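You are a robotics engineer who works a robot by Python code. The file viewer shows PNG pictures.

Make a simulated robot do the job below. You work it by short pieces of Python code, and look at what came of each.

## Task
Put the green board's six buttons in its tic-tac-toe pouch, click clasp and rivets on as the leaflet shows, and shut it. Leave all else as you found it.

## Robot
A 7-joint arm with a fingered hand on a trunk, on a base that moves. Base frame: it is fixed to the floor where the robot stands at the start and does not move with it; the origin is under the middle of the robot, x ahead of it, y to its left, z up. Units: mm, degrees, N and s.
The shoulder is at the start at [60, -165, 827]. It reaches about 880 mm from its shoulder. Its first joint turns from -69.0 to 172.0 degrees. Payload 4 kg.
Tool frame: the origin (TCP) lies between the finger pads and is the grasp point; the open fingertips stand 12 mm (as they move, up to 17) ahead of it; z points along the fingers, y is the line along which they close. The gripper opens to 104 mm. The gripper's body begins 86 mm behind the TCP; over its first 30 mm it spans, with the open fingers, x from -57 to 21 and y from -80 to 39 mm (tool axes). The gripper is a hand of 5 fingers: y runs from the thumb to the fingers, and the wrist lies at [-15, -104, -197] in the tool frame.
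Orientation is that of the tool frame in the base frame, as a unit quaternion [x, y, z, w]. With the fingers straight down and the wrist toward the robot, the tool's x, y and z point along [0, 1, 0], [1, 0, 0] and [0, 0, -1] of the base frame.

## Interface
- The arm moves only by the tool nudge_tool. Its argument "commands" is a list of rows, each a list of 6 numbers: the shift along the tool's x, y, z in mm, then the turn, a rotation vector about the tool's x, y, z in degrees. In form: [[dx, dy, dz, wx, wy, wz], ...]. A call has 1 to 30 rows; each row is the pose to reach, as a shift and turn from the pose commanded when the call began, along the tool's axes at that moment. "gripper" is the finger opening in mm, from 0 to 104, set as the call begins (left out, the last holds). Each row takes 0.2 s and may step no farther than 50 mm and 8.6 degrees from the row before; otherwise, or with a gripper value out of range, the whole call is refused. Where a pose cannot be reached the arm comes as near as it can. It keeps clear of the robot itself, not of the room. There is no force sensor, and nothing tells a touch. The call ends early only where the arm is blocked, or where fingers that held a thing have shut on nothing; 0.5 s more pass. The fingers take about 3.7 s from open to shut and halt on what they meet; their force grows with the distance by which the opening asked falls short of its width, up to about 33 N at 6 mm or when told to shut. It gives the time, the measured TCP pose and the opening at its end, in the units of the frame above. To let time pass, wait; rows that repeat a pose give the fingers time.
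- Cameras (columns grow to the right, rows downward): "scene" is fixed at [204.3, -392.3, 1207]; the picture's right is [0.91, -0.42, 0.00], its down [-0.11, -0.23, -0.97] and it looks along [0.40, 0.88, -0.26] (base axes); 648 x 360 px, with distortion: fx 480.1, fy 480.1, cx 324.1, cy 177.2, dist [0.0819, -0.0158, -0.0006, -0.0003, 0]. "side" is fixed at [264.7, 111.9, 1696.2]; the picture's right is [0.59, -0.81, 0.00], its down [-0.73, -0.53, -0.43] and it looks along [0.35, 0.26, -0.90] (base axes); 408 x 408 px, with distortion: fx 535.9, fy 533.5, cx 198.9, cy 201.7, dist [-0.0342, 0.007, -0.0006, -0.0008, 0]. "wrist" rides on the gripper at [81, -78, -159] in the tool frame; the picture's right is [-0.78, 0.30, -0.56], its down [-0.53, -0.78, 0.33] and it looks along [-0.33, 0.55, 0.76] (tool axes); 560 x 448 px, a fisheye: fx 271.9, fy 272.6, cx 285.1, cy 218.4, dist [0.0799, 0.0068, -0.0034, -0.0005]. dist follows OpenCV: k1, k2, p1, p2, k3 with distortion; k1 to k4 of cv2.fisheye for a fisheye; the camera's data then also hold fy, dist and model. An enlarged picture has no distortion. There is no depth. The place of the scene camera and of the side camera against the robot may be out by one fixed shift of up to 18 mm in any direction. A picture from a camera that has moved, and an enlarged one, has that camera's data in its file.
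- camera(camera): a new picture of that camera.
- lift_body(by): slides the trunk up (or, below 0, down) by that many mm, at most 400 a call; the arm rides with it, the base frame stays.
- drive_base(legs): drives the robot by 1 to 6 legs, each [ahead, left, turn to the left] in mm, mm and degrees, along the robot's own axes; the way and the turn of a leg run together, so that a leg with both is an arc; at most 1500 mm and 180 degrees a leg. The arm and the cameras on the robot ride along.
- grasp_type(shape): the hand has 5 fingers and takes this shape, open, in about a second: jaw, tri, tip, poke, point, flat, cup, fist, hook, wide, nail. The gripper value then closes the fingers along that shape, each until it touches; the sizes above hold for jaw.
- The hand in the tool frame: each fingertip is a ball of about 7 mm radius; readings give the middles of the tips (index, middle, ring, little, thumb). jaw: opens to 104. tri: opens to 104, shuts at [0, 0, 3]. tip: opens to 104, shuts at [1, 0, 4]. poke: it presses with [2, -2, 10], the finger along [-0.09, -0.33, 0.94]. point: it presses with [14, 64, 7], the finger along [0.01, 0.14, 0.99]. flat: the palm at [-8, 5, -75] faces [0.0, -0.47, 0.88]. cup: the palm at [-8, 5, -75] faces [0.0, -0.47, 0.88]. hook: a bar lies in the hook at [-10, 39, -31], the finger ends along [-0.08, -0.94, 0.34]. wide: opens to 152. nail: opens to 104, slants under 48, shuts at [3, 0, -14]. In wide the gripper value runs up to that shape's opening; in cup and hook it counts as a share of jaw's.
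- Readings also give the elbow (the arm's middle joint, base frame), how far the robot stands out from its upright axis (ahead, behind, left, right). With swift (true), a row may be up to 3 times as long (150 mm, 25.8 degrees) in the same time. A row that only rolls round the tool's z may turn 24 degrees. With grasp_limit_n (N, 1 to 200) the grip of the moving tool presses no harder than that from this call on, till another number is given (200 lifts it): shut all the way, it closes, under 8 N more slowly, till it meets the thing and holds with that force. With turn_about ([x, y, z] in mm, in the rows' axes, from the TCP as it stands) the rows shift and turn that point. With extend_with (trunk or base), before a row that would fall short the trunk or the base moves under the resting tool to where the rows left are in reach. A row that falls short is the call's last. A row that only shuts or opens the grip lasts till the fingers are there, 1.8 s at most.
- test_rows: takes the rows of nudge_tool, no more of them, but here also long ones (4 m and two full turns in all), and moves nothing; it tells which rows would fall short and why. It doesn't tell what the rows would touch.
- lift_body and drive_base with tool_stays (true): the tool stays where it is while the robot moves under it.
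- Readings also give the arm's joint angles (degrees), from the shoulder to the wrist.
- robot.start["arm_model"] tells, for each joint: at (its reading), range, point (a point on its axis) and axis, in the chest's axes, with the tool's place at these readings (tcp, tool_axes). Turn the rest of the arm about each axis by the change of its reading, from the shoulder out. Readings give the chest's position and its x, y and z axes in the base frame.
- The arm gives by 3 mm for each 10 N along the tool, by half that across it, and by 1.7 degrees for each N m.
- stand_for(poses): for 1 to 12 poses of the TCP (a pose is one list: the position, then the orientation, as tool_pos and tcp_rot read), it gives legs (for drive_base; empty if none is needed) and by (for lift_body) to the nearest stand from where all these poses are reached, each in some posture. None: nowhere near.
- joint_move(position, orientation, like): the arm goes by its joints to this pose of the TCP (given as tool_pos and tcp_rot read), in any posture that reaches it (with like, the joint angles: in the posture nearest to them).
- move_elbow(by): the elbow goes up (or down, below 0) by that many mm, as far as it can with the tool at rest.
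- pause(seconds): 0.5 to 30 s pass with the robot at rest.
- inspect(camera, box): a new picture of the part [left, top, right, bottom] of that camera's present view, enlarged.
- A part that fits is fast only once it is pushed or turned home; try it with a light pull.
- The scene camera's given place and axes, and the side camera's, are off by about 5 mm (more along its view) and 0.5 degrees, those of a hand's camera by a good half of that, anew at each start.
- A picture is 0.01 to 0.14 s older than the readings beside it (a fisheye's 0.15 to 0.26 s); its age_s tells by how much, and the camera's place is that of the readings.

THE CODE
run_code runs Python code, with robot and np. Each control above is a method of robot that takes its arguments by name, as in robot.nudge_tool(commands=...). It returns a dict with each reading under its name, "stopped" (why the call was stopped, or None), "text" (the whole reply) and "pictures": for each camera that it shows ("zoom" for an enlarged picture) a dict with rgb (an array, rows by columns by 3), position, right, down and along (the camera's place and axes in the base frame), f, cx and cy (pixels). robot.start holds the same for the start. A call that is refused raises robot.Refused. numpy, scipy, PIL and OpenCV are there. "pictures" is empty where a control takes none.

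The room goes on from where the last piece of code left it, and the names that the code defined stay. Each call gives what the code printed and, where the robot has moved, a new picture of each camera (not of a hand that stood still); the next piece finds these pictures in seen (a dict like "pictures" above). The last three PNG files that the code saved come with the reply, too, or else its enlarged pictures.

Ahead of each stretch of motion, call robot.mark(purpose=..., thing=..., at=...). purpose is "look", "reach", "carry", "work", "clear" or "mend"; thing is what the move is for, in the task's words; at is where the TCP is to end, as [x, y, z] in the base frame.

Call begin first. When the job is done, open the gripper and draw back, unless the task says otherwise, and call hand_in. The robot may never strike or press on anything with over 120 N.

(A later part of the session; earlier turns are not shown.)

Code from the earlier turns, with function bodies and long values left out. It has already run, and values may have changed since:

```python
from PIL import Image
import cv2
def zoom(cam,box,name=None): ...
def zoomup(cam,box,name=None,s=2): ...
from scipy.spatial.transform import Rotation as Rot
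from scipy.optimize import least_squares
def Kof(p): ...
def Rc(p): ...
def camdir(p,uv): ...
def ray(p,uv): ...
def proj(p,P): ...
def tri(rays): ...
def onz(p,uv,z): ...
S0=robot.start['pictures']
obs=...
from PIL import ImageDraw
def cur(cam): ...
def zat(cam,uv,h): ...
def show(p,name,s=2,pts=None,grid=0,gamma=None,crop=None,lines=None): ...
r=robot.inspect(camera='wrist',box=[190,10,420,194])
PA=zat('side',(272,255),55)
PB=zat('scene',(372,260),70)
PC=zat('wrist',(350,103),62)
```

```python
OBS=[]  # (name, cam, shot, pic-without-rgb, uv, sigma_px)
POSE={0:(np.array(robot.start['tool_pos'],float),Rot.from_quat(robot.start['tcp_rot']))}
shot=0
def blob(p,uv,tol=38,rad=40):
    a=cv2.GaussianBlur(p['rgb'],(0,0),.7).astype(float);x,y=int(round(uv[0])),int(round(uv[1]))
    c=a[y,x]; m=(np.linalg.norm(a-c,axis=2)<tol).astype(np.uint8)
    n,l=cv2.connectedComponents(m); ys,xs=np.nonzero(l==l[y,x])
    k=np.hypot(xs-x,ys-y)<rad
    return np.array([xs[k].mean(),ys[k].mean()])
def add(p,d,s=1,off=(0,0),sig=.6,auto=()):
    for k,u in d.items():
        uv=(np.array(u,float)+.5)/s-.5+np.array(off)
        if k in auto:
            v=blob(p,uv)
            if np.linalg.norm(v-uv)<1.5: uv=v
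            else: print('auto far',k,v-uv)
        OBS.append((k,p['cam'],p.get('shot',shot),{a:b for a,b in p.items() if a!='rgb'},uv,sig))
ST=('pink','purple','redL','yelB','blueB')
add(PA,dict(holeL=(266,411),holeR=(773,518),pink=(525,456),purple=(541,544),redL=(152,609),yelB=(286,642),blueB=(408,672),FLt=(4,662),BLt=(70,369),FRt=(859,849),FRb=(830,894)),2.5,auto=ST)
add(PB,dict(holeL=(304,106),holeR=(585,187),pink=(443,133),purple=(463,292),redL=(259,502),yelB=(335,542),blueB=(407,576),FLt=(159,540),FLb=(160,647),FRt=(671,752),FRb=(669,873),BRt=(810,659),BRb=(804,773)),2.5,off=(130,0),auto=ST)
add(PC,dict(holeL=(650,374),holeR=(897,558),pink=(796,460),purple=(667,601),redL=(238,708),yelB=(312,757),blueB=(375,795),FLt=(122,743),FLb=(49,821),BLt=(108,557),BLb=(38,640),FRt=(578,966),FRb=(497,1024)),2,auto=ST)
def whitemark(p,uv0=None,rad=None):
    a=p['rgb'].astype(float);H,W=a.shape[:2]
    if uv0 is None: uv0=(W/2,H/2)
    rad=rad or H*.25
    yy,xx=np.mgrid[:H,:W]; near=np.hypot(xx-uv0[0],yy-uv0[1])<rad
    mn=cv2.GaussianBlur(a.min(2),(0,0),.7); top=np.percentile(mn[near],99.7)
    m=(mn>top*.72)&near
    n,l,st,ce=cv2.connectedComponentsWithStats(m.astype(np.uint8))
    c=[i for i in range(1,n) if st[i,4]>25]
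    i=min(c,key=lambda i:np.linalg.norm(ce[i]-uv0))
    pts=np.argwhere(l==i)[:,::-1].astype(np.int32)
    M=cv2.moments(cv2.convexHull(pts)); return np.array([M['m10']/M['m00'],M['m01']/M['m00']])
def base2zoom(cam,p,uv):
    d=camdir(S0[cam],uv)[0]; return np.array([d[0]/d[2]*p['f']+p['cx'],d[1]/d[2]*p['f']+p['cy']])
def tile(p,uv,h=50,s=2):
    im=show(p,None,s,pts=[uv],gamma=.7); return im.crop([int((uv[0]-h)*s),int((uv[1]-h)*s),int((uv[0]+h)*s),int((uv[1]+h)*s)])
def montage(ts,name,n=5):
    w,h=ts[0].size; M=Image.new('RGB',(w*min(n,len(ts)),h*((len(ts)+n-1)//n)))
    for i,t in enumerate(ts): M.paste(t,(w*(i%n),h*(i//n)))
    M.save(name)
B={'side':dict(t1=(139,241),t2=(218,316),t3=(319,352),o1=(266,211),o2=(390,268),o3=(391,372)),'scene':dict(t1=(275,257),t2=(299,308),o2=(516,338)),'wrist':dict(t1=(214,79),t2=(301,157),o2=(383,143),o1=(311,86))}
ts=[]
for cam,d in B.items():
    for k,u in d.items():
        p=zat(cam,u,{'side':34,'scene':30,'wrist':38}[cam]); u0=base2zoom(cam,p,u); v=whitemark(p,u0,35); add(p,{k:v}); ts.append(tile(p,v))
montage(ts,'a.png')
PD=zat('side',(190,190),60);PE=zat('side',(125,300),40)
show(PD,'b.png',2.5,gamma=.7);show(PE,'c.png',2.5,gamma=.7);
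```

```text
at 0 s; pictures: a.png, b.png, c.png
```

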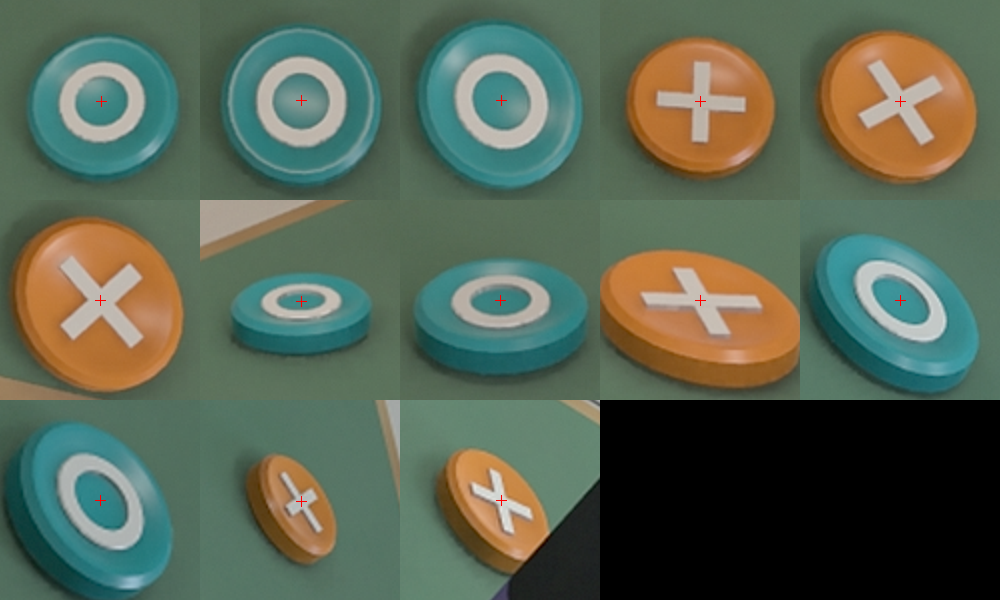

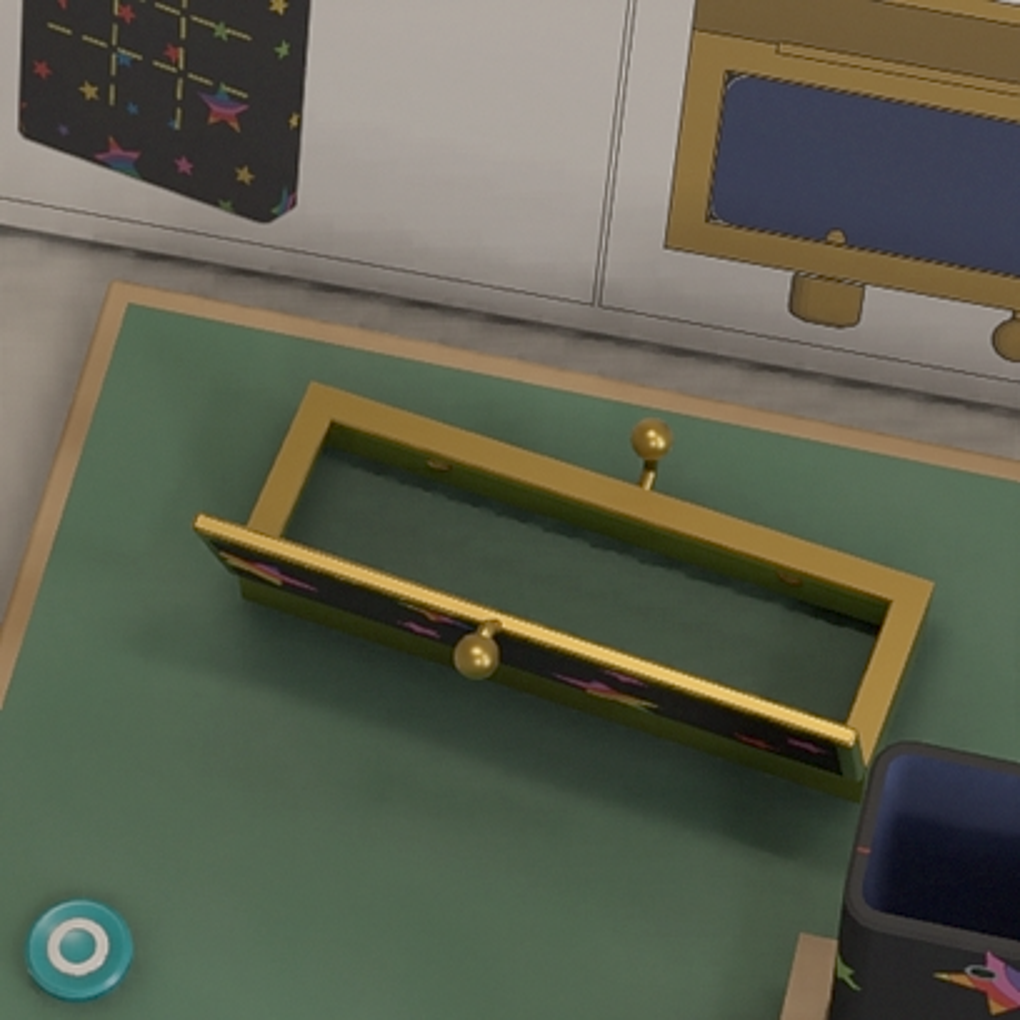

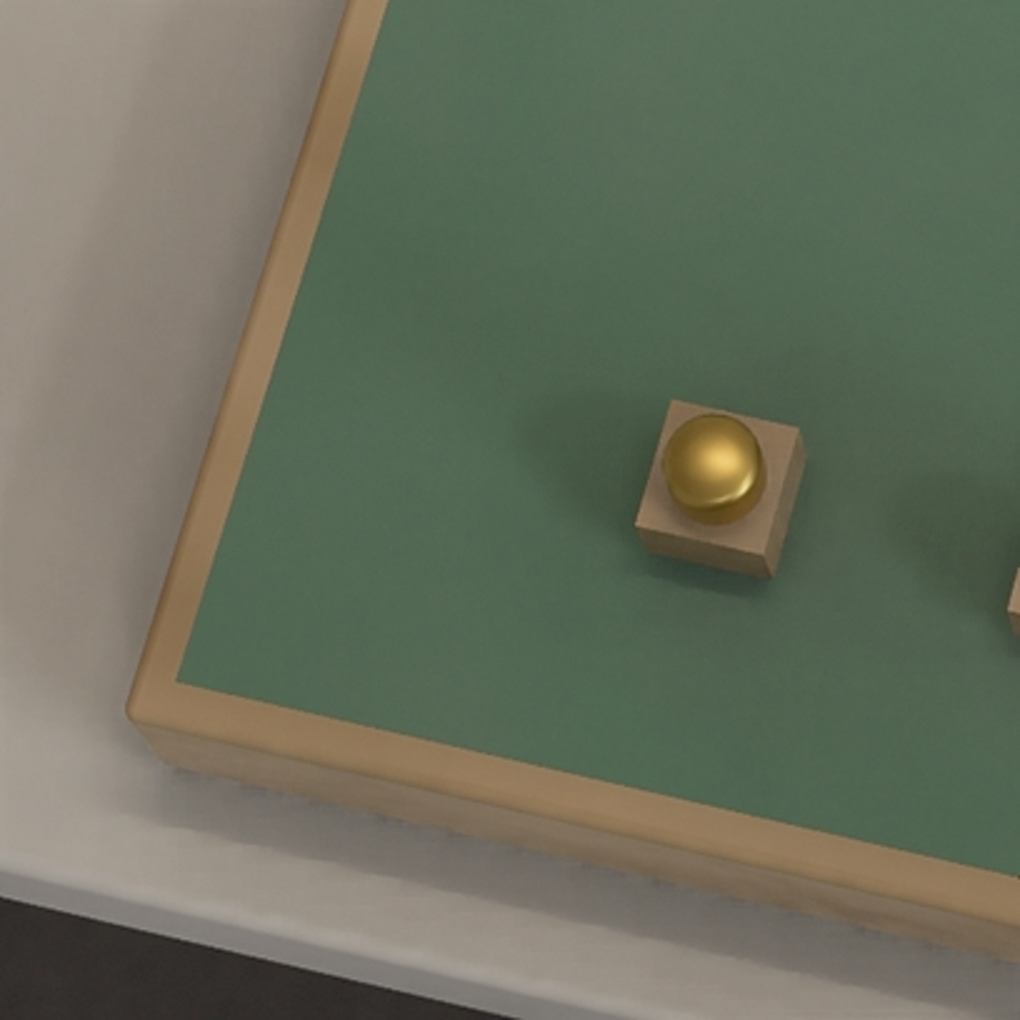

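```python
add(PD,dict(gBL=(128,303),cA=(313,381),cB=(935,583),cAi=(331,421),cBi=(891,601),ballF=(651,439),ballL=(476,656),cDb=(243,595),cCb=(859,801)),2.5)
add(PE,dict(gFL=(176,682),b1BLt=(673,400),b1BRt=(799,428),b1FLt=(636,525),b1FRt=(764,554),b1FRb=(772,578)),2.5)
PF=zat('wrist',(220,135),52);PG=zat('wrist',(260,55),58);PH=zat('scene',(250,277),30)
show(PF,'a.png',2,gamma=.7);show(PG,'b.png',2,gamma=.6);show(PH,'c.png',2,gamma=.7);
```

```text
at 0 s; pictures: a.png, b.png, c.png
```

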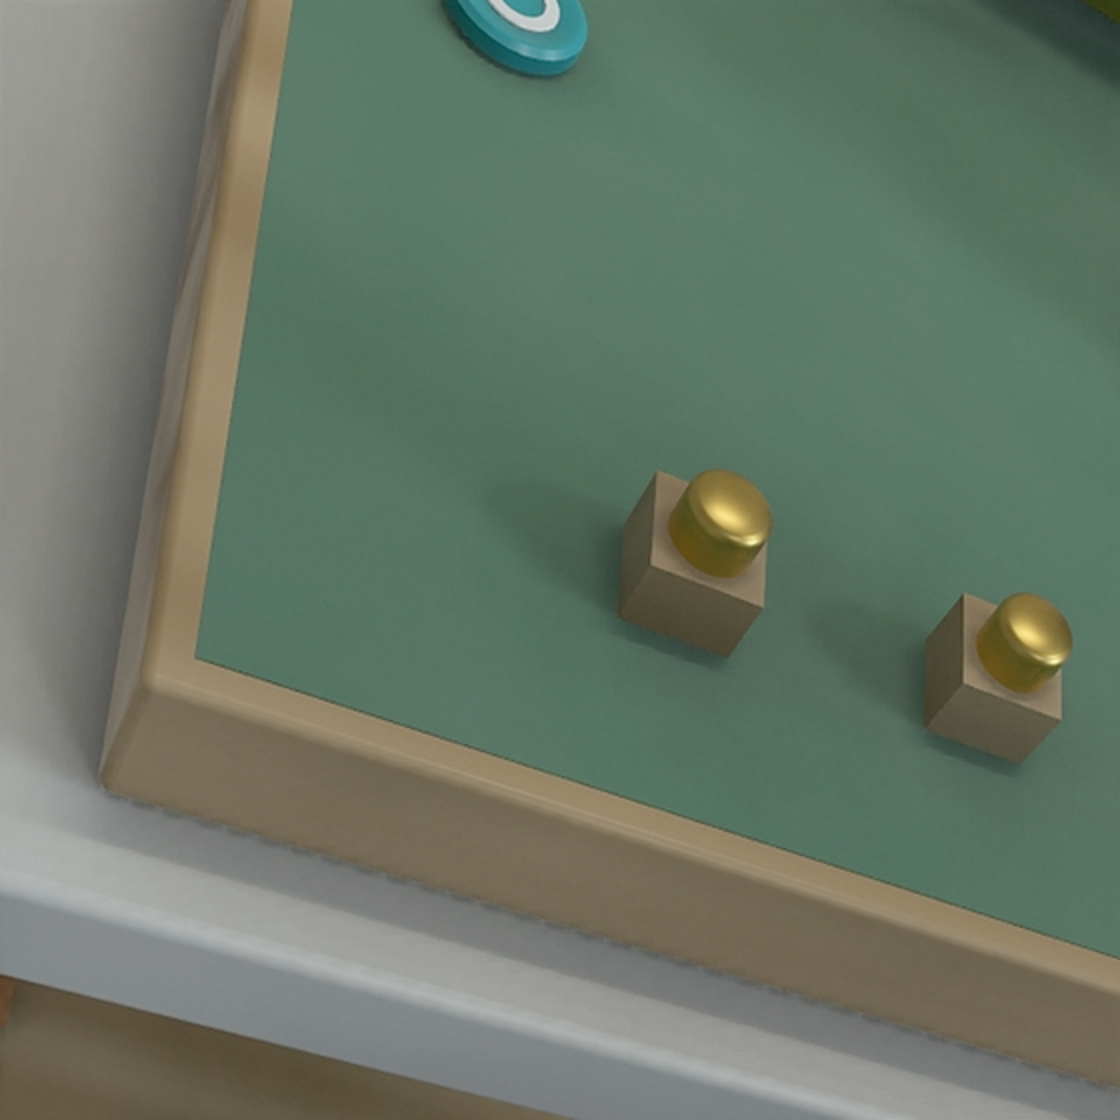

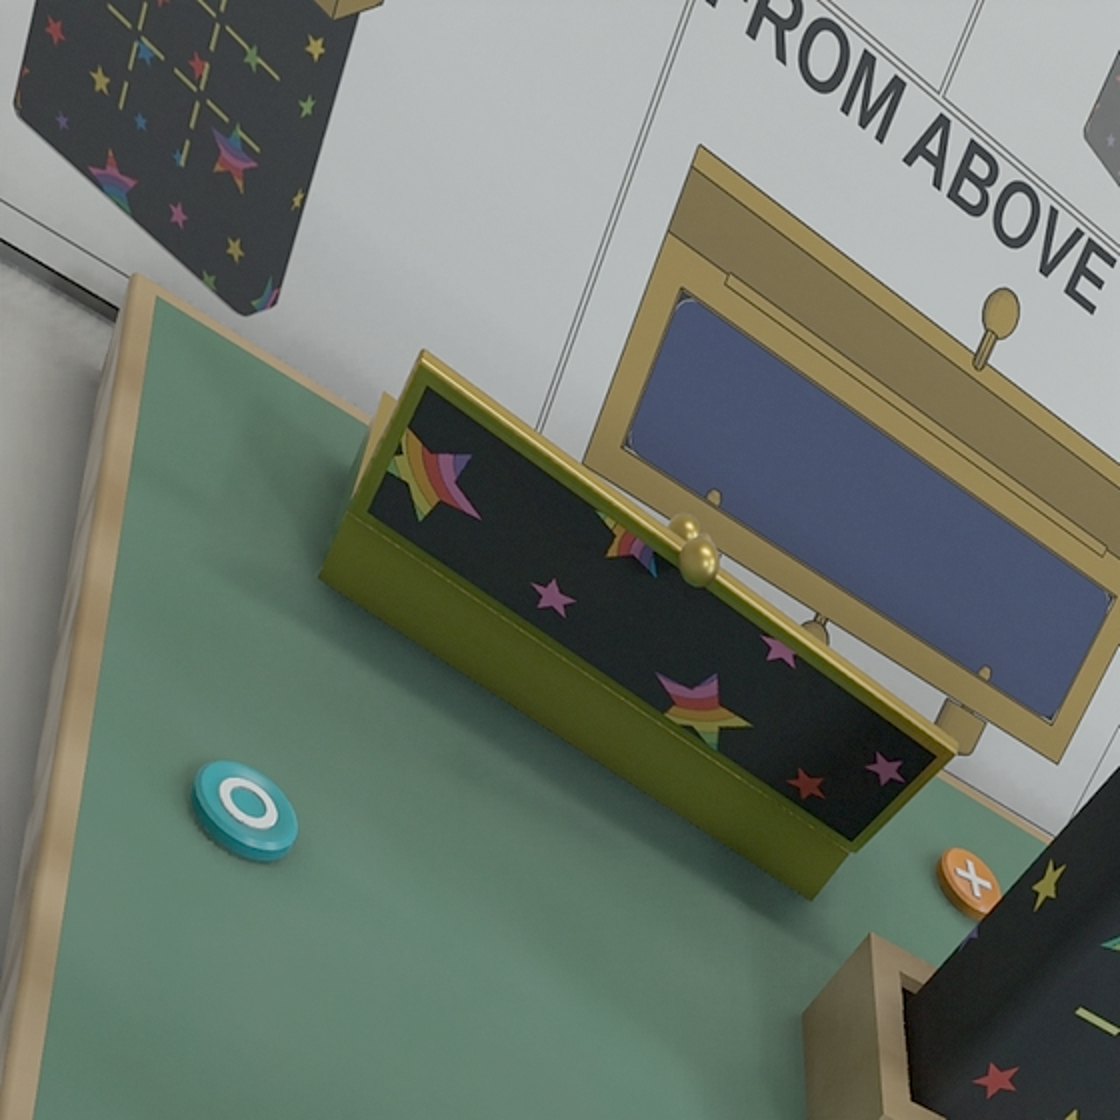

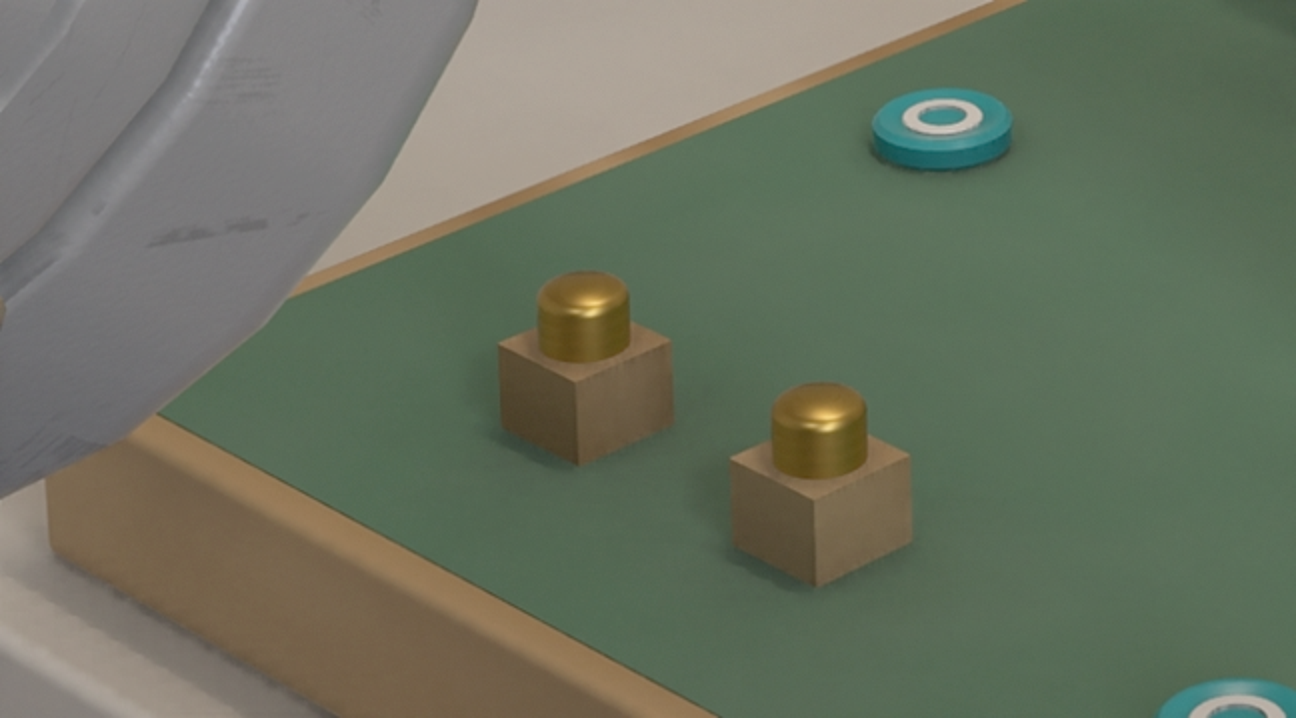

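```python
PI=zat('side',(157,301),34);PJ=zat('scene',(530,325),34);PK=zat('scene',(330,225),36)
show(PI,'a.png',2.5,gamma=.7);show(PJ,'b.png',2,gamma=.7);show(PK,'c.png',2,gamma=.6);
```

```text
at 0 s; pictures: a.png, b.png, c.png
```

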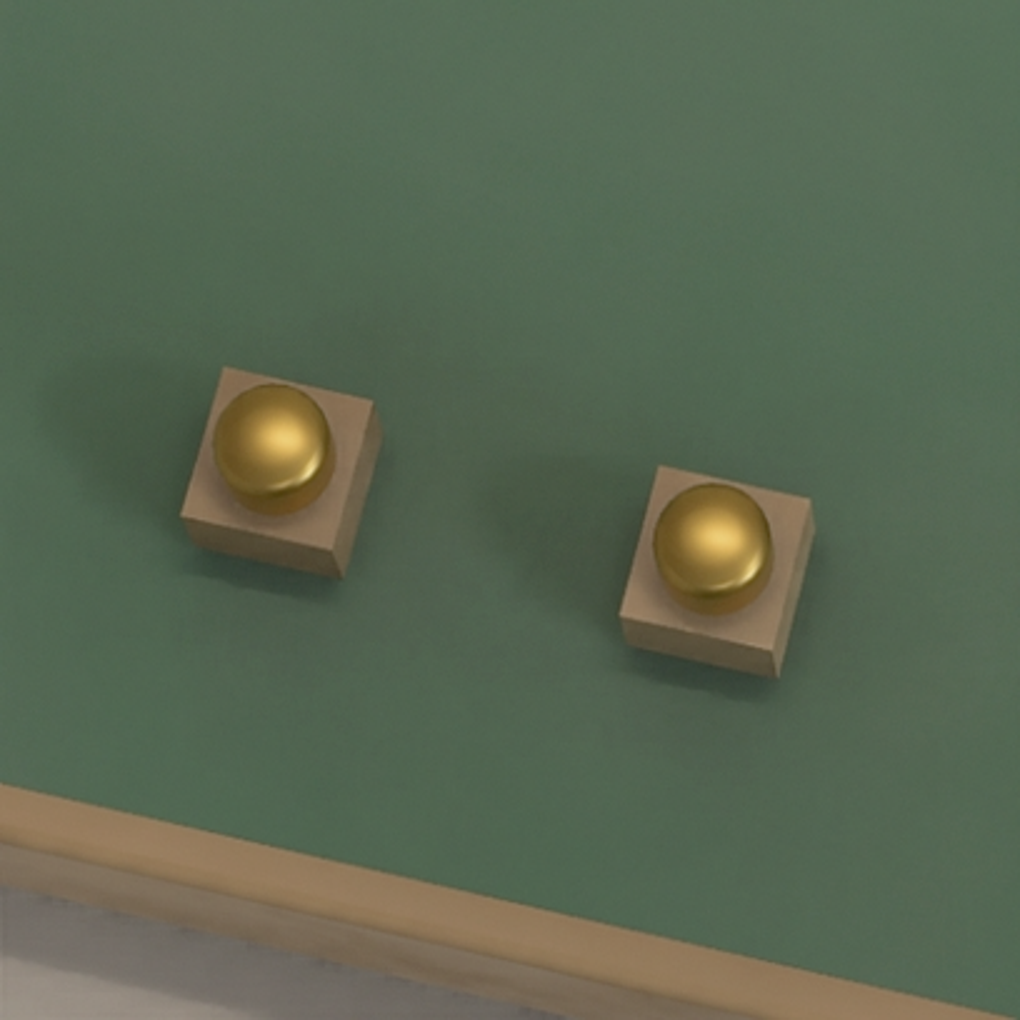

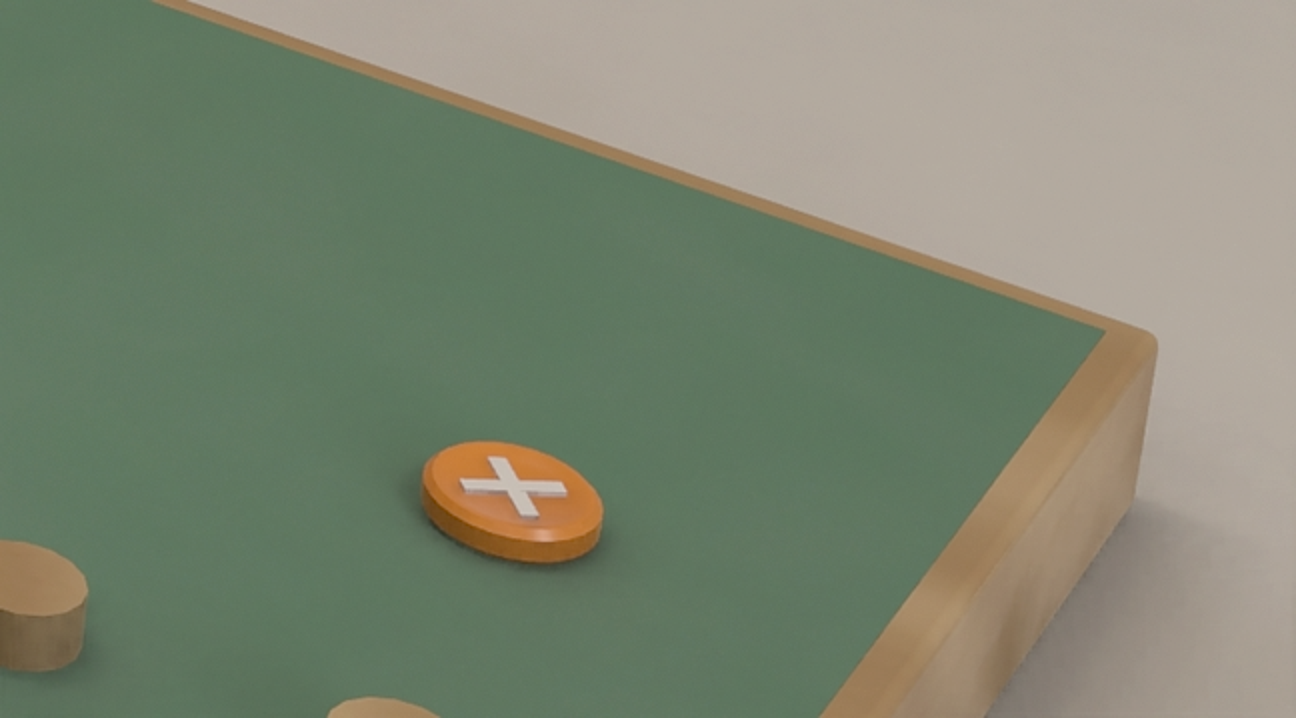

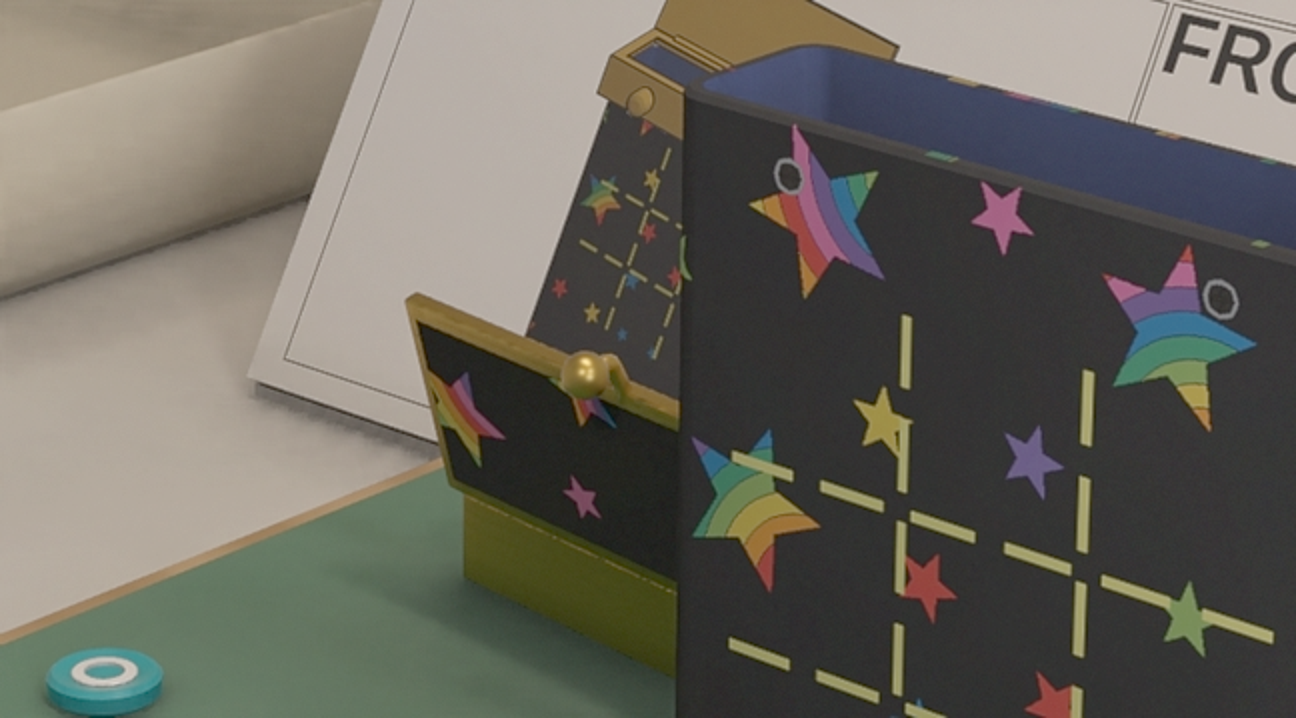

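```python
add(PF,dict(gFL=(195,658),b1BLt=(657,471),b1FLt=(651,565),b1FRt=(763,607),b1FRb=(729,656),b1FLb=(619,615),b2BLt=(964,593),b2FLt=(965,683),b2FRt=(1060,720),b2FRb=(1020,763),b2FLb=(925,728)),2)
add(PG,dict(gBL=(157,296),cA=(384,393),cDb=(319,576),cCb=(811,899),ballL=(699,560),lpink=(553,597),cDt=(349,511),LpinkS=(178,214),LyelS=(234,248),LredS=(55,30),Lyel2=(100,80),Lc1=(584,464)),2)
add(PD,dict(LpinkS=(184,165),LyelS=(245,175),LredS=(42,69),Lyel2=(90,91),Lc1=(666,246),lpink=(420,629)),2.5)
add(PH,dict(b1FLt=(499,345),b1FRt=(576,379),b1BRt=(671,342),b1FRb=(579,464),b1FLb=(502,427),b2FLt=(731,459),b2FRt=(815,498),b2BRt=(910,455),b2FRb=(817,586),b2FLb=(733,544)),2)
add(PI,dict(b1BLt=(225,367),b1BRt=(373,401),b1FLt=(182,515),b1FRt=(333,548),b2BLt=(659,465),b2BRt=(810,499),b2FLt=(620,615),b2FRt=(773,650),b2FRb=(778,678)),2.5)
add(PJ,dict(gBR=(1106,331)),2)
add(PC,dict(gBR=(770,760)),2,sig=1.5)
add(PK,dict(cDb=(464,577),ballL=(585,374),lpink=(582,498),LredS=(560,288),Lyel2=(592,313),holeL=(789,176),holeR=(1221,299),cDt=(463,495)),2)
PW=zoom  # keep
CAL={c:np.zeros(6) for c in('scene','side','wrist')}; SHN={}; PTS={}
def campose(cam,sh,p,cal=None,shn=None):
    cal=CAL[cam] if cal is None else cal
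    pos=np.array(p['position'],float);R=p['_R'] if '_R' in p else Rc(p)
    if cam!='wrist':
        return pos+cal[:3],Rot.from_rotvec(np.radians(cal[3:])).as_matrix()@R
    tp,tR=POSE[sh];T=tR.as_matrix()
    pos=pos+T@cal[:3];R=T@Rot.from_rotvec(np.radians(cal[3:])).as_matrix()@T.T@R
    n=SHN.get(sh,np.zeros(6)) if shn is None else shn
    N=Rot.from_rotvec(np.radians(n[3:])).as_matrix()
    return tp+n[:3]+N@(pos-tp),N@R
def fix(p,cam=None,sh=None):
    cam=cam or p['cam'];sh=p.get('shot',shot) if sh is None else sh
    pos,R=campose(cam,sh,p);q=dict(p);q.pop('_R',None);q.update(position=pos,right=R[:,0],down=R[:,1],along=R[:,2]);return q
SAMEZ=[['gBL','gFL','gBR'],['t1','t2','t3','o1','o2','o3'],['FLt','FRt','BLt','BRt'],['b1BLt','b1BRt','b1FLt','b1FRt','b2BLt','b2BRt','b2FLt','b2FRt'],['cA','cB','cAi','cBi','cDt'],['FLb','FRb','BLb','BRb','b1FRb','b1FLb','b2FRb','b2FLb']]
def BA(verbose=True):
    names=sorted({o[0] for o in OBS});shots=sorted({o[2] for o in OBS if o[1]=='wrist' or o[0].startswith('T:')})
    for o in OBS:
        if '_R' not in o[3]: o[3]['_R']=Rc(o[3])
    for n in names:
        if n not in PTS:
            os=[o for o in OBS if o[0]==n];rs=[ray(fix(o[3],o[1],o[2]),o[4]) for o in os]
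            if len({(o[1],o[2] if o[1]=='wrist' else 0) for o in os})>1: PTS[n]=tri(rs)[0]
            else: PTS[n]=rs[0][0]+rs[0][1]*(835-rs[0][0][2])/rs[0][1][2]
    cams=['scene','side','wrist'];ns=len(shots)
    x0=np.r_[np.concatenate([CAL[c] for c in cams]),np.concatenate([SHN.get(s,np.zeros(6)) for s in shots]),np.concatenate([PTS[n] for n in names])]
    ni={n:i for i,n in enumerate(names)};G={}
    for i,o in enumerate(OBS): G.setdefault((o[1],o[2] if (o[1]=='wrist' or o[0].startswith('T:')) else -1,o[0].startswith('T:')),[]).append(i)
    GD={k:(np.array([ni[OBS[i][0]] for i in v]),np.array([camdir(OBS[i][3],OBS[i][4])[0] for i in v]),np.array([OBS[i][3]['f']/OBS[i][5] for i in v])) for k,v in G.items()}
    P0=np.array([PTS[n] for n in names])
    def f(x,det=False):
        C=x[:18].reshape(3,6);N=x[18:18+6*ns].reshape(-1,6);P=x[18+6*ns:].reshape(-1,3);r=[];D=[]
        for (cam,sh,T),(idx,d,w) in GD.items():
            o=OBS[G[cam,sh,T][0]];n=N[shots.index(sh)] if sh>=0 else None
            pos,R=campose(cam,sh,o[3],C[cams.index(cam)],n)
            Q=P[idx]
            if T: Q=POSE[sh][0]+n[:3]+(Rot.from_rotvec(np.radians(n[3:]))*POSE[sh][1]).apply(Q)
            c=(Q-pos)@R;e=(c[:,:2]/c[:,2:]-d[:,:2]/d[:,2:])*w[:,None];r.append(e.ravel())
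            if det: D+=[(float(np.linalg.norm(a)),OBS[i][0],cam,sh) for a,i in zip(e,G[cam,sh,T])]
        if det: return D
        r+=[C[0,:3]/11,C[1,:3]/11,C[0,3:]/.4,C[1,3:]/.4,C[2,:3]/2.2,C[2,3:]/.25,(N/np.array([.4]*3+[.08]*3)).ravel(),(P-P0).ravel()/300]
        for g in SAMEZ:
            z=np.array([P[ni[n],2] for n in g if n in ni]);r.append((z-z.mean())/.12)
        return np.concatenate(r)
    s=least_squares(f,x0,loss='soft_l1',f_scale=2,x_scale='jac',max_nfev=40);x=s.x
    for i,c in enumerate(cams): CAL[c]=x[6*i:6*i+6]
    for i,k in enumerate(shots): SHN[k]=x[18+6*i:24+6*i]
    for n in names: PTS[n]=x[18+6*ns+3*ni[n]:][:3]
    D=sorted(f(x,True))[::-1]
    if verbose:
        cov=np.linalg.pinv(s.jac.T@s.jac);sd=np.sqrt(np.diag(cov))
        print('rms',np.sqrt(np.mean([d[0]**2 for d in D])),[(round(d[0],1),)+d[1:] for d in D[:5]]);print(CAL);print('sd wrist',sd[12:18],'sd holeL',sd[18+6*ns+3*ni['holeL']:][:3],PTS['holeL'])
BA()
for n in sorted(PTS): print(n,PTS[n])
```

```text
rms 0.7827455090167017 [(2.6, 'cA', 'wrist', 0), (2.1, 'b1FRt', 'scene', -1), (1.8, 'holeL', 'scene', -1), (1.6, 'holeR', 'side', -1), (1.5, 'Lyel2', 'side', -1)]
{'scene': array([ 0.11, -4.04,  1.85, -0.21, -0.36, -0.11]), 'side': array([-2.19,  2.  ,  2.84,  0.17,  0.2 ,  0.04]), 'wrist': array([-2.58,  4.59,  2.56, -0.08,  0.15, -0.09])}
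sd wrist [2.66 3.46 2.62 0.1  0.15 0.19] sd holeL [5.78 3.09 3.46] [525.15 227.04 975.17]
BLb [554.45 279.66 824.29]
BLt [554.1  279.66 854.13]
BRb [615.69 138.8  824.29]
BRt [615.4  139.02 854.14]
FLb [501.76 256.57 824.3 ]
FLt [501.21 256.8  854.14]
FRb [562.46 115.64 824.28]
FRt [561.95 115.97 854.14]
Lc1 [681.78 404.56 823.05]
LpinkS [635.19 505.2  822.14]
LredS [628.57 539.13 838.49]
Lyel2 [631.63 528.36 835.59]
LyelS [641.24 492.69 822.19]
b1BLt [400.34 345.6  837.02]
b1BRt [407.09 329.85 837.01]
b1FLb [384.7  338.85 824.29]
b1FLt [384.6  338.83 837.  ]
b1FRb [391.45 323.18 824.35]
b1FRt [391.45 323.11 837.12]
b2BLt [420.12 299.78 837.05]
b2BRt [426.96 284.01 837.04]
b2FLb [404.43 292.91 824.27]
b2FLt [404.44 292.82 837.05]
b2FRb [411.24 277.21 824.25]
b2FRt [411.23 277.19 837.06]
ballF [635.44 375.45 834.77]
ballL [551.12 357.42 893.11]
blueB [539.11 196.53 864.22]
cA [600.74 439.62 843.28]
cAi [594.9  430.69 843.21]
cB [639.38 304.69 843.21]
cBi [630.47 309.75 843.21]
cCb [596.17 292.83 824.51]
cDb [557.   426.83 824.77]
cDt [555.97 425.96 843.14]
gBL [599.35 492.17 823.9 ]
gBR [800.31  26.29 823.88]
gFL [334.67 377.61 823.87]
holeL [525.15 227.04 975.17]
holeR [557.11 153.5  974.9 ]
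lpink [561.51 380.8  858.11]
o1 [653.89 256.39 828.82]
o2 [689.12  26.28 828.82]
o3 [535.1  -56.84 828.83]
pink [541.39 190.17 978.31]
purple [544.34 183.8  941.29]
redL [520.5  239.41 868.21]
t1 [472.71 403.18 828.91]
t2 [446.94 214.86 828.78]
t3 [494.55  51.44 828.83]
yelB [530.37 216.76 865.66]
at 0 s; pictures: none, as the robot has not moved
```

```python
AM=robot.start['arm_model'];Q0=np.array(AM['at']);RNG=np.array(AM['range']);AP=np.array(AM['point']);AX=np.array(AM['axis']);AX/=np.linalg.norm(AX,axis=1)[:,None]
T0=Rot.from_matrix(np.array(AM['tool_axes']).T).as_matrix();TCP0=np.array(AM['tcp'])
def rodr(a,t):
    K=np.array([[0,-a[2],a[1]],[a[2],0,-a[0]],[-a[1],a[0],0]]);return np.eye(3)+np.sin(t)*K+(1-np.cos(t))*K@K
def FK(q):
    R=np.eye(3);t=np.zeros(3);ps=[];ax=[]
    for i in range(7):
        ps.append(R@AP[i]+t);ax.append(R@AX[i]);Ri=rodr(AX[i],np.radians(q[i]-Q0[i]));t=t+R@(AP[i]-Ri@AP[i]);R=R@Ri
    return R@TCP0+t,R@T0,np.array(ps),np.array(ax)
MID=RNG.mean(1);HALF=(RNG[:,1]-RNG[:,0])/2
def IK(p,R,q,chest,it=60,ns=1.):
    q=np.array(q,float);p=np.array(p)-chest
    for k in range(it):
        t,M,ps,ax=FK(q);e=np.r_[(p-t)/300,Rot.from_matrix(R@M.T).as_rotvec()]
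        J=np.r_[np.cross(ax,t-ps).T/300,ax.T];Ji=J.T@np.linalg.inv(J@J.T+1e-4*np.eye(6))
        g=-((q-MID)/HALF)**5*.15*ns*(k<it-8)
        dq=Ji@e+(np.eye(7)-Ji@J)@g;dq*=min(1,.3/(np.abs(dq).max()+1e-9));q=np.clip(q+np.degrees(dq),RNG[:,0],RNG[:,1])
    t,M,ps,ax=FK(q);return q,np.linalg.norm(p-t)+np.degrees(Rot.from_matrix(R@M.T).magnitude()),ps+chest
print(FK(np.zeros(7)))
def frame():
    global O,U,V,Z,BM
    O=np.mean([PTS[k] for k in('FLt','FRt','BLt','BRt')],0);O[2]=PTS['FLb'][2]
    v=(PTS['gBL']-PTS['gBR']);v[2]=0;V=v/np.linalg.norm(v);Z=np.array([0,0,1.]);U=np.cross(V,Z);BM=np.array([U,V,Z]).T
frame()
def b2w(p): return O+np.array(p,float)@BM.T
def w2b(p): return (np.array(p,float)-O)@BM
def down(yaw):  # yaw of the tool's y, from U, ccw
    y=np.cos(np.radians(yaw))*U+np.sin(np.radians(yaw))*V;z=-Z;return np.array([np.cross(y,z),y,z]).T
print(O,U,np.degrees(np.arctan2(U[1],U[0])))
print({n:w2b(PTS[n]).round(1).tolist() for n in PTS})
rng=np.random.default_rng(0)
def best(p,R,chest,n=6):
    out=[]
    for q in [Q0,[60,20,0,70,0,0,0],[60,40,-30,70,90,-50,0],[60,40,-30,70,-90,50,0]]+[MID+HALF*rng.uniform(-.7,.7,7) for i in range(n-4)]:
        q,e,ps=IK(p,R,q,chest,40)
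        if e<.5: out.append((np.min(HALF-np.abs(q-MID)),q,ps))
    return max(out,key=lambda a:a[0]) if out else (-1,None,None)
for h in (250,400,550):
    ch=np.array([0,0,827+h])
    for nm,p in dict(t1=PTS['t1'],o1=PTS['o1'],o2=PTS['o2'],t2=PTS['t2'],clasp=[598,366,825],pouch=b2w([0,0,150])).items():
        print(h,nm,[int(best(p,down(y),ch,4)[0]) for y in range(-120,151,30)])
```

```text
(array([  24.81, -150.  , -880.63]), array([[-0. ,  0.8, -0.6],
       [ 1. ,  0. ,  0. ],
       [ 0. , -0.6, -0.8]]), array([[  59.1 ,  -95.2 ,   -0.1 ],
       [  59.11, -165.2 ,   -0.14],
       [  59.19, -165.21, -102.13],
       [  79.41, -165.14, -340.13],
       [  59.51, -165.11, -442.54],
       [  59.75, -165.06, -660.19],
       [  59.85, -165.  , -715.17]]), array([[ 0., -1., -0.],
       [-1.,  0., -0.],
       [ 0.,  0., -1.],
       [ 0., -1., -0.],
       [ 0.,  0., -1.],
       [ 0., -1., -0.],
       [ 0.,  0., -1.]]))
[558.17 197.86 824.3 ] [ 0.92  0.4  -0.  ] 23.33305314458981
{'BLb': [29.0, 76.6, -0.0], 'BLt': [28.7, 76.7, 29.8], 'BRb': [29.4, -77.0, -0.0], 'BRt': [29.3, -76.7, 29.8], 'FLb': [-28.5, 76.2, 0.0], 'FLt': [-29.0, 76.7, 29.8], 'FRb': [-28.6, -77.2, -0.0], 'FRt': [-29.0, -76.7, 29.8], 'Lc1': [195.4, 140.8, -1.3], 'LpinkS': [192.5, 251.7, -2.2], 'LredS': [199.8, 285.5, 14.2], 'Lyel2': [198.4, 274.4, 11.3], 'LyelS': [193.1, 237.8, -2.1], 'b1BLt': [-86.4, 198.2, 12.7], 'b1BRt': [-86.4, 181.0, 12.7], 'b1FLb': [-103.4, 198.2, -0.0], 'b1FLt': [-103.5, 198.2, 12.7], 'b1FRb': [-103.4, 181.1, 0.0], 'b1FRt': [-103.5, 181.0, 12.8], 'b2BLt': [-86.4, 148.3, 12.7], 'b2BRt': [-86.4, 131.1, 12.7], 'b2FLb': [-103.5, 148.2, -0.0], 'b2FLt': [-103.5, 148.1, 12.7], 'b2FRb': [-103.5, 131.1, -0.0], 'b2FRt': [-103.5, 131.0, 12.8], 'ballF': [141.3, 132.5, 10.5], 'ballL': [56.7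, 149.3, 68.8], 'blueB': [-18.0, 6.3, 39.9], 'cA': [134.8, 205.1, 19.0], 'cAi': [125.9, 199.2, 18.9], 'cB': [116.9, 65.9, 18.9], 'cBi': [110.7, 74.1, 18.9], 'cCb': [72.5, 72.1, 0.2], 'cDb': [89.6, 210.7, 0.5], 'cDt': [88.3, 210.3, 18.8], 'gBL': [154.4, 253.9, -0.4], 'gBR': [154.4, -253.4, -0.4], 'gFL': [-134.0, 253.6, -0.4], 'holeL': [-18.8, 39.9, 150.9], 'holeR': [-18.5, -40.3, 150.6], 'lpink': [75.5, 166.7, 33.8], 'o1': [111.1, 15.8, 4.5], 'o2': [52.3, -209.4, 4.5], 'o3': [-122.1, -224.7, 4.5], 'pink': [-18.5, -0.4, 154.0], 'purple': [-18.3, -7.4, 117.0], 'redL': [-18.1, 53.1, 43.9], 't1': [2.9, 222.4, 4.6], 't2': [-95.4, 59.7, 4.5], 't3': [-116.4, -109.2, 4.5], 'yelB': [-18.0, 28.4, 41.4]}
250 t1 [-1, -1, -1, -1, -1, -1, -1, -1, -1, -1]
250 o1 [-1, -1, -1, -1, 8, 9, -1, -1, -1, -1]
250 o2 [-1, 13, 27, 37, 43, 42, 31, -1, -1, -1]
250 t2 [-1, -1, 4, 14, 24, 31, 33, 28, 18, 6]
250 clasp [-1, -1, -1, -1, -1, -1, -1, -1, -1, -1]
250 pouch [-1, -1, 8, 18, 26, 30, 27, 18, -1, -1]
400 t1 [-1, -1, -1, -1, -1, -1, -1, -1, -1, -1]
400 o1 [-1, -1, -1, -1, -1, -1, -1, -1, -1, -1]
400 o2 [-1, -1, 22, 33, 38, 36, -1, -1, -1, -1]
400 t2 [-1, -1, 5, 15, 24, 30, 30, 25, 14, -1]
400 clasp [-1, -1, -1, -1, -1, -1, -1, -1, -1, -1]
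400 pouch [-1, -1, 7, 18, 26, 31, 28, 19, -1, -1]
550 t1 [-1, -1, -1, -1, -1, -1, -1, -1, -1, -1]
550 o1 [-1, -1, -1, -1, -1, -1, -1, -1, -1, -1]
550 o2 [-1, -1, -1, 14, 15, -1, -1, -1, -1, -1]
550 t2 [-1, -1, 0, 12, 20, 24, 23, 13, -1, -1]
550 clasp [-1, -1, -1, -1, -1, -1, -1, -1, -1, -1]
550 pouch [-1, -1, 4, 16, 24, 28, 24, 11, -1, -1]
at 0 s; pictures: none, as the robot has not moved
```

```python
W0=fix(S0['wrist'],'wrist',0);SD=fix(S0['side'],'side',0);SC=fix(S0['scene'],'scene',0)
print('table z',tri([ray(fix(PF),(np.array([105,787])+.5)/2-.5),ray(fix(PH),(np.array([52,553])+.5)/2-.5)]))
for u in [(12,312),(200,352),(400,396),(0,350)]: print('side',u,w2b(onz(SD,u,796)))
for u in [(36,137),(20,200),(2,290)]: print('wr',u,w2b(onz(W0,u,796)))
for u in [(70,357),(25,210),(280,252),(78,410),(160,330),(122,410),(262,375),(215,335)]: print('floor',u,w2b(onz(W0,u,0)),onz(W0,u,150))
print('robot',w2b([0,0,0]))
show(S0['wrist'],'a.png',2,gamma=.6);
```

```text
table z (array([328.04, 380.2 , 796.49]), [0.2, 0.2])
side (12, 312) [-159.78  405.7   -28.3 ]
side (200, 352) [-152.55   77.37  -28.3 ]
side (400, 396) [-149.81 -250.92  -28.3 ]
side (0, 350) [-224.84  401.66  -28.3 ]
wr (36, 137) [-160.9  432.   -28.3]
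wr (20, 200) [-242.61  421.74  -28.3 ]
wr (2, 290) [-339.25  416.19  -28.3 ]
floor (70, 357) [-493.25  445.5  -824.3 ] [-46.19 400.32 150.  ]
floor (25, 210) [   2.49  704.24 -824.3 ] [259.16 775.99 150.  ]
floor (280, 252) [  12.59 -430.88 -824.3 ] [ 656.42 -122.89  150.  ]
floor (78, 410) [-676.94  412.59 -824.3 ] [-180.93  311.17  150.  ]
floor (160, 330) [-373.34  125.02 -824.3 ] [159.01 186.68 150.  ]
floor (122, 410) [-673.12  258.31 -824.3 ] [-124.99  189.84  150.  ]
floor (262, 375) [-568.13 -316.55 -824.3 ] [ 155.58 -231.13  150.  ]
floor (215, 335) [-387.22  -99.82 -824.3 ] [225.08   3.19 150.  ]
robot [-590.89   39.4  -824.3 ]
at 0 s; pictures: a.png
```

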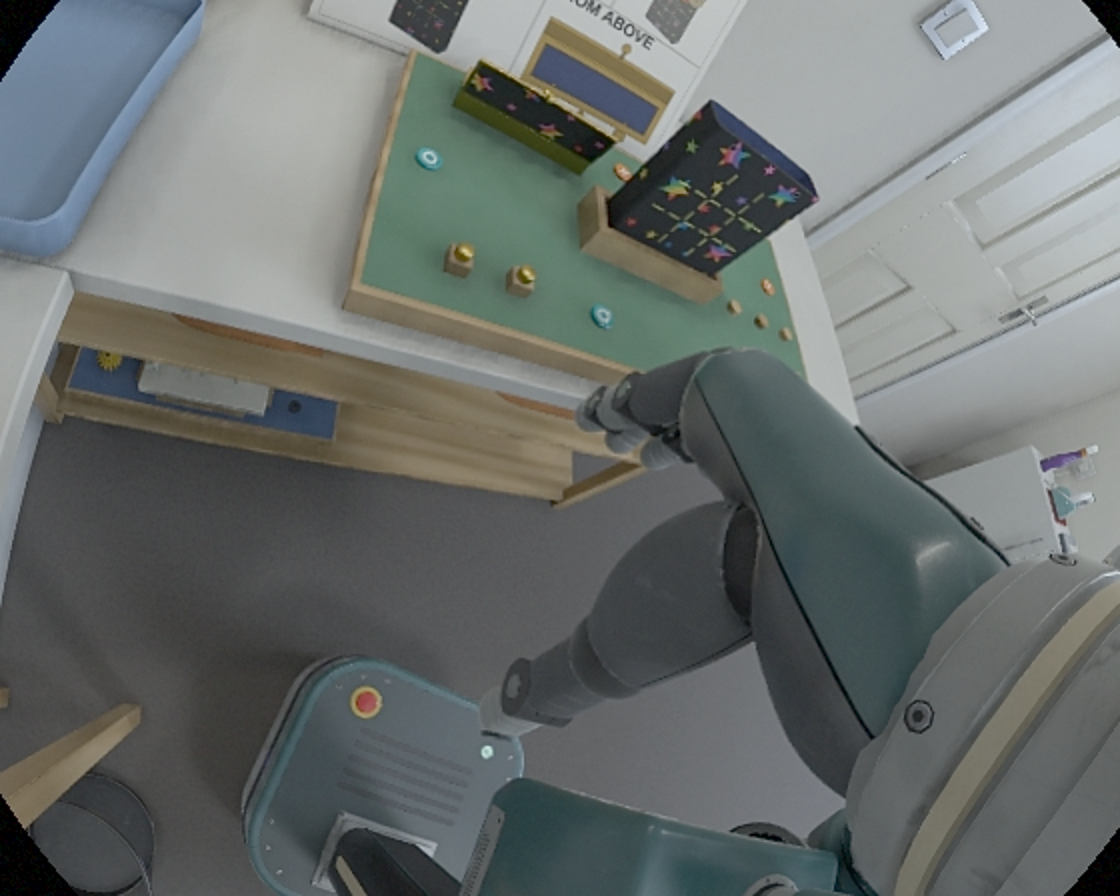

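```python
def tiltY(R,a): return R@Rot.from_rotvec([0,np.radians(a),0]).as_matrix()
def axes(y,z):
    y=np.array(y,float);z=np.array(z,float);return np.array([np.cross(y,z),y,z]).T
key={'t1':(b2w([3,222,-8]),down(30)),'t2':(b2w([-95,60,-8]),down(20)),'o3':(b2w([-122,-225,-8]),down(20)),'o2':(b2w([52,-209,-8]),down(20)),'o1':(b2w([111,16,-8]),down(115)),'drop':(b2w([0,0,165]),down(30)),'dr90':(b2w([0,0,165]),down(90)),
'cpA':(b2w([103,138,0]),down(82.6)),'cplA':(b2w([0,0,140]),down(-90)),'cplA2':(b2w([0,0,190]),down(-90)),'cpB':(b2w([103,138,0]),down(-97.4)),
'rv':(b2w([-95,190,20]),down(20)),'inH':(b2w([-45,-40,151]),axes(-V,U)),'inHt':(b2w([-45,-40,151]),tiltY(axes(-V,U),-35)),'inV':(b2w([-45,-40,151]),axes(Z,U)),'inL':(b2w([-45,-40,151]),axes(V,U)),'inD':(b2w([-45,-40,151]),axes(-Z,U))}
def evalstand(u,v,th,h,keys=key,n=4):
    c=b2w([u,v,0]);c[2]=827+h;H=Rot.from_euler('z',th+23.33,degrees=True).as_matrix();o={}
    for k,(p,R) in keys.items(): o[k]=best(H.T@(p-c),H.T@R,np.zeros(3),n)
    return o
import time;t=time.time()
print(list(key))
for u,v,th in [(-450,60,0),(-450,100,0),(-480,80,20),(-480,60,35)]:
  for h in (250,400):
    o=evalstand(u,v,th,h);print(u,v,th,h,[int(a[0]) for a in o.values()])
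print(time.time()-t)
```

```text
['t1', 't2', 'o3', 'o2', 'o1', 'drop', 'dr90', 'cpA', 'cplA', 'cplA2', 'cpB', 'rv', 'inH', 'inHt', 'inV', 'inL', 'inD']
-450 60 0 250 [33, -1, 1, 28, 32, 16, 35, 47, 12, 13, 7, 14, 2, 0, 3, -1, -1]
-450 60 0 400 [34, 14, 15, 39, 39, 13, 33, 44, 16, 16, 7, 24, 19, 8, 25, 7, -1]
-450 100 0 250 [28, -1, 7, 32, 35, 16, 33, 53, 12, 12, 10, 9, -1, -1, 2, -1, -1]
-450 100 0 400 [39, 11, 20, 43, 38, 12, 33, 49, 16, 15, 13, 19, 17, 4, 27, 9, -1]
-480 80 20 250 [23, -1, 6, 29, 37, 11, 31, 50, 6, 4, 9, 4, -1, -1, -1, -1, -1]
-480 80 20 400 [35, 8, 19, 40, 42, 8, 28, 61, 9, 8, 14, 15, 14, 0, 20, 7, -1]
-480 60 35 250 [16, -1, 5, 25, 37, 6, 25, 42, 0, 0, 7, -1, -1, -1, -1, -1, -1]
-480 60 35 400 [28, 4, 18, 35, 45, 2, 22, 53, 1, -1, 14, 10, 11, -1, 16, 6, -1]
8.836280584335327
at 0 s; pictures: none, as the robot has not moved
```

```python
key['dr-40']=(b2w([0,0,165]),down(-40));key['dr60']=(b2w([0,0,165]),down(60))
print(list(key))
for u,v,th in [(-450,60,0),(-490,70,0),(-460,70,-12),(-450,60,-23.3)]:
  for h in (400,480):
    o=evalstand(u,v,th,h);print(u,v,th,h,[int(a[0]) for a in o.values()])
o=evalstand(-470,65,-5,440)
for k,a in o.items(): print(k,int(a[0]),a[1],None if a[2] is None else a[2][3])
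print(robot.stand_for(poses=[list(p)+list(Rot.from_matrix(R).as_quat()) for k,(p,R) in key.items() if k in('t1','t2','o3','o2','o1','drop','cpA','cplA2','rv','inH')])['text'])
```

```text
['t1', 't2', 'o3', 'o2', 'o1', 'drop', 'dr90', 'cpA', 'cplA', 'cplA2', 'cpB', 'rv', 'inH', 'inHt', 'inV', 'inL', 'inD', 'dr-40', 'dr60']
-450 60 0 400 [34, 14, 15, 39, 39, 13, 33, 44, 16, 16, 7, 24, 19, 8, 25, 7, -1, 19, 21]
-450 60 0 480 [32, 26, 27, 50, 38, 17, 36, 38, 17, 17, -1, 34, 19, 18, 26, 21, 7, 19, 25]
-490 70 0 400 [35, 18, 21, 48, 36, 21, 42, 40, 15, 14, -1, 28, 17, 12, 25, 12, 1, 20, 30]
-490 70 0 480 [33, 30, 32, 59, -1, 24, 45, 34, 16, 16, -1, 38, 18, 18, 26, 25, 11, 21, 33]
-460 70 -12 400 [23, 20, 21, 48, 25, 22, 43, 27, 17, 16, -1, 26, 14, 14, 27, 12, 2, 23, 31]
-460 70 -12 480 [22, 31, 32, 59, -1, 26, 46, 21, 17, 17, -1, 29, 16, 18, 27, 25, 12, 23, 34]
-450 60 -23.3 400 [12, 24, 23, 53, -1, 27, 43, 10, 10, 11, -1, 19, 9, 13, 28, 15, 6, 23, 36]
-450 60 -23.3 480 [11, 35, 34, 52, -1, 31, 43, 2, 10, 10, -1, 21, 14, 17, 29, 28, 16, 20, 40]
t1 28 [  62.41    5.93 -102.97   88.21   26.41  -56.84   69.4 ] [ 358.71 -180.95 -161.37]
t2 24 [ 18.6   31.06 -64.26 119.85   4.08 -71.83  46.72] [ 163.48 -325.15 -282.15]
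o3 25 [ -4.21  76.18 -38.62 118.82  31.08 -28.48  34.04] [  67.9  -492.38  -94.38]
o2 51 [ 27.82  52.13 -47.08  92.5   52.18 -43.44   6.3 ] [ 174.11 -424.59 -188.54]
o1 28 [  63.38    7.2   -77.31   30.98  105.98  -79.16 -105.41] [ 364.98 -188.45 -148.14]
drop 21 [ 78.87  47.   -92.67 122.28  50.24 -58.54  50.02] [ 300.81 -400.26  -48.44]
dr90 42 [ 70.9   43.32 -78.52 101.75 100.87 -62.66 -43.95] [ 306.92 -384.23  -81.51]
cpA 32 [ 63.     9.69 -86.9   56.75  98.25 -47.97 -53.39] [ 361.37 -202.75 -152.56]
cplA 17 [  99.24    8.58 -119.42   95.72  -89.97   97.82  -10.75] [ 395.05 -198.74   44.94]
cplA2 16 [ 106.91    8.75 -119.46   97.82  -83.61   98.25  -12.52] [ 385.93 -199.76   89.35]
cpB -1 None None
rv 32 [  63.64    9.34 -109.07  110.62   19.2   -77.92   91.59] [ 359.73 -201.69 -156.02]
inH 17 [-23.49  -5.16 -30.8  113.59  77.29  57.82  -6.21] [ -59.46 -124.37 -316.81]
inHt 16 [-12.16  -5.59 -36.71 127.04 -68.2  -85.29 119.97] [   4.09 -120.16 -333.23]
inV 26 [-24.26   3.65 -14.44 103.73   8.12  48.52 -13.37] [ -62.48 -181.82 -317.86]
inL 17 [-18.11  42.86 -24.97 126.29  -6.61   2.32 -56.32] [  -2.7  -390.25 -248.21]
inD 5 [ 48.11  44.64 -95.13 138.14  -8.56 -89.91 -89.91] [ 248.6 -389.9 -172.2]
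dr-40 21 [  98.31   21.65 -113.63  116.68 -120.18   93.12  -46.41] [ 379.62 -273.64   38.89]
dr60 30 [ 76.3   48.55 -87.77 113.74  78.18 -49.33   0.52] [ 292.55 -406.83  -56.04]
legs: [[150.0, 150.0, 0.0]]
by: 300.0
at 0 s; pictures: scene, wrist, side
```

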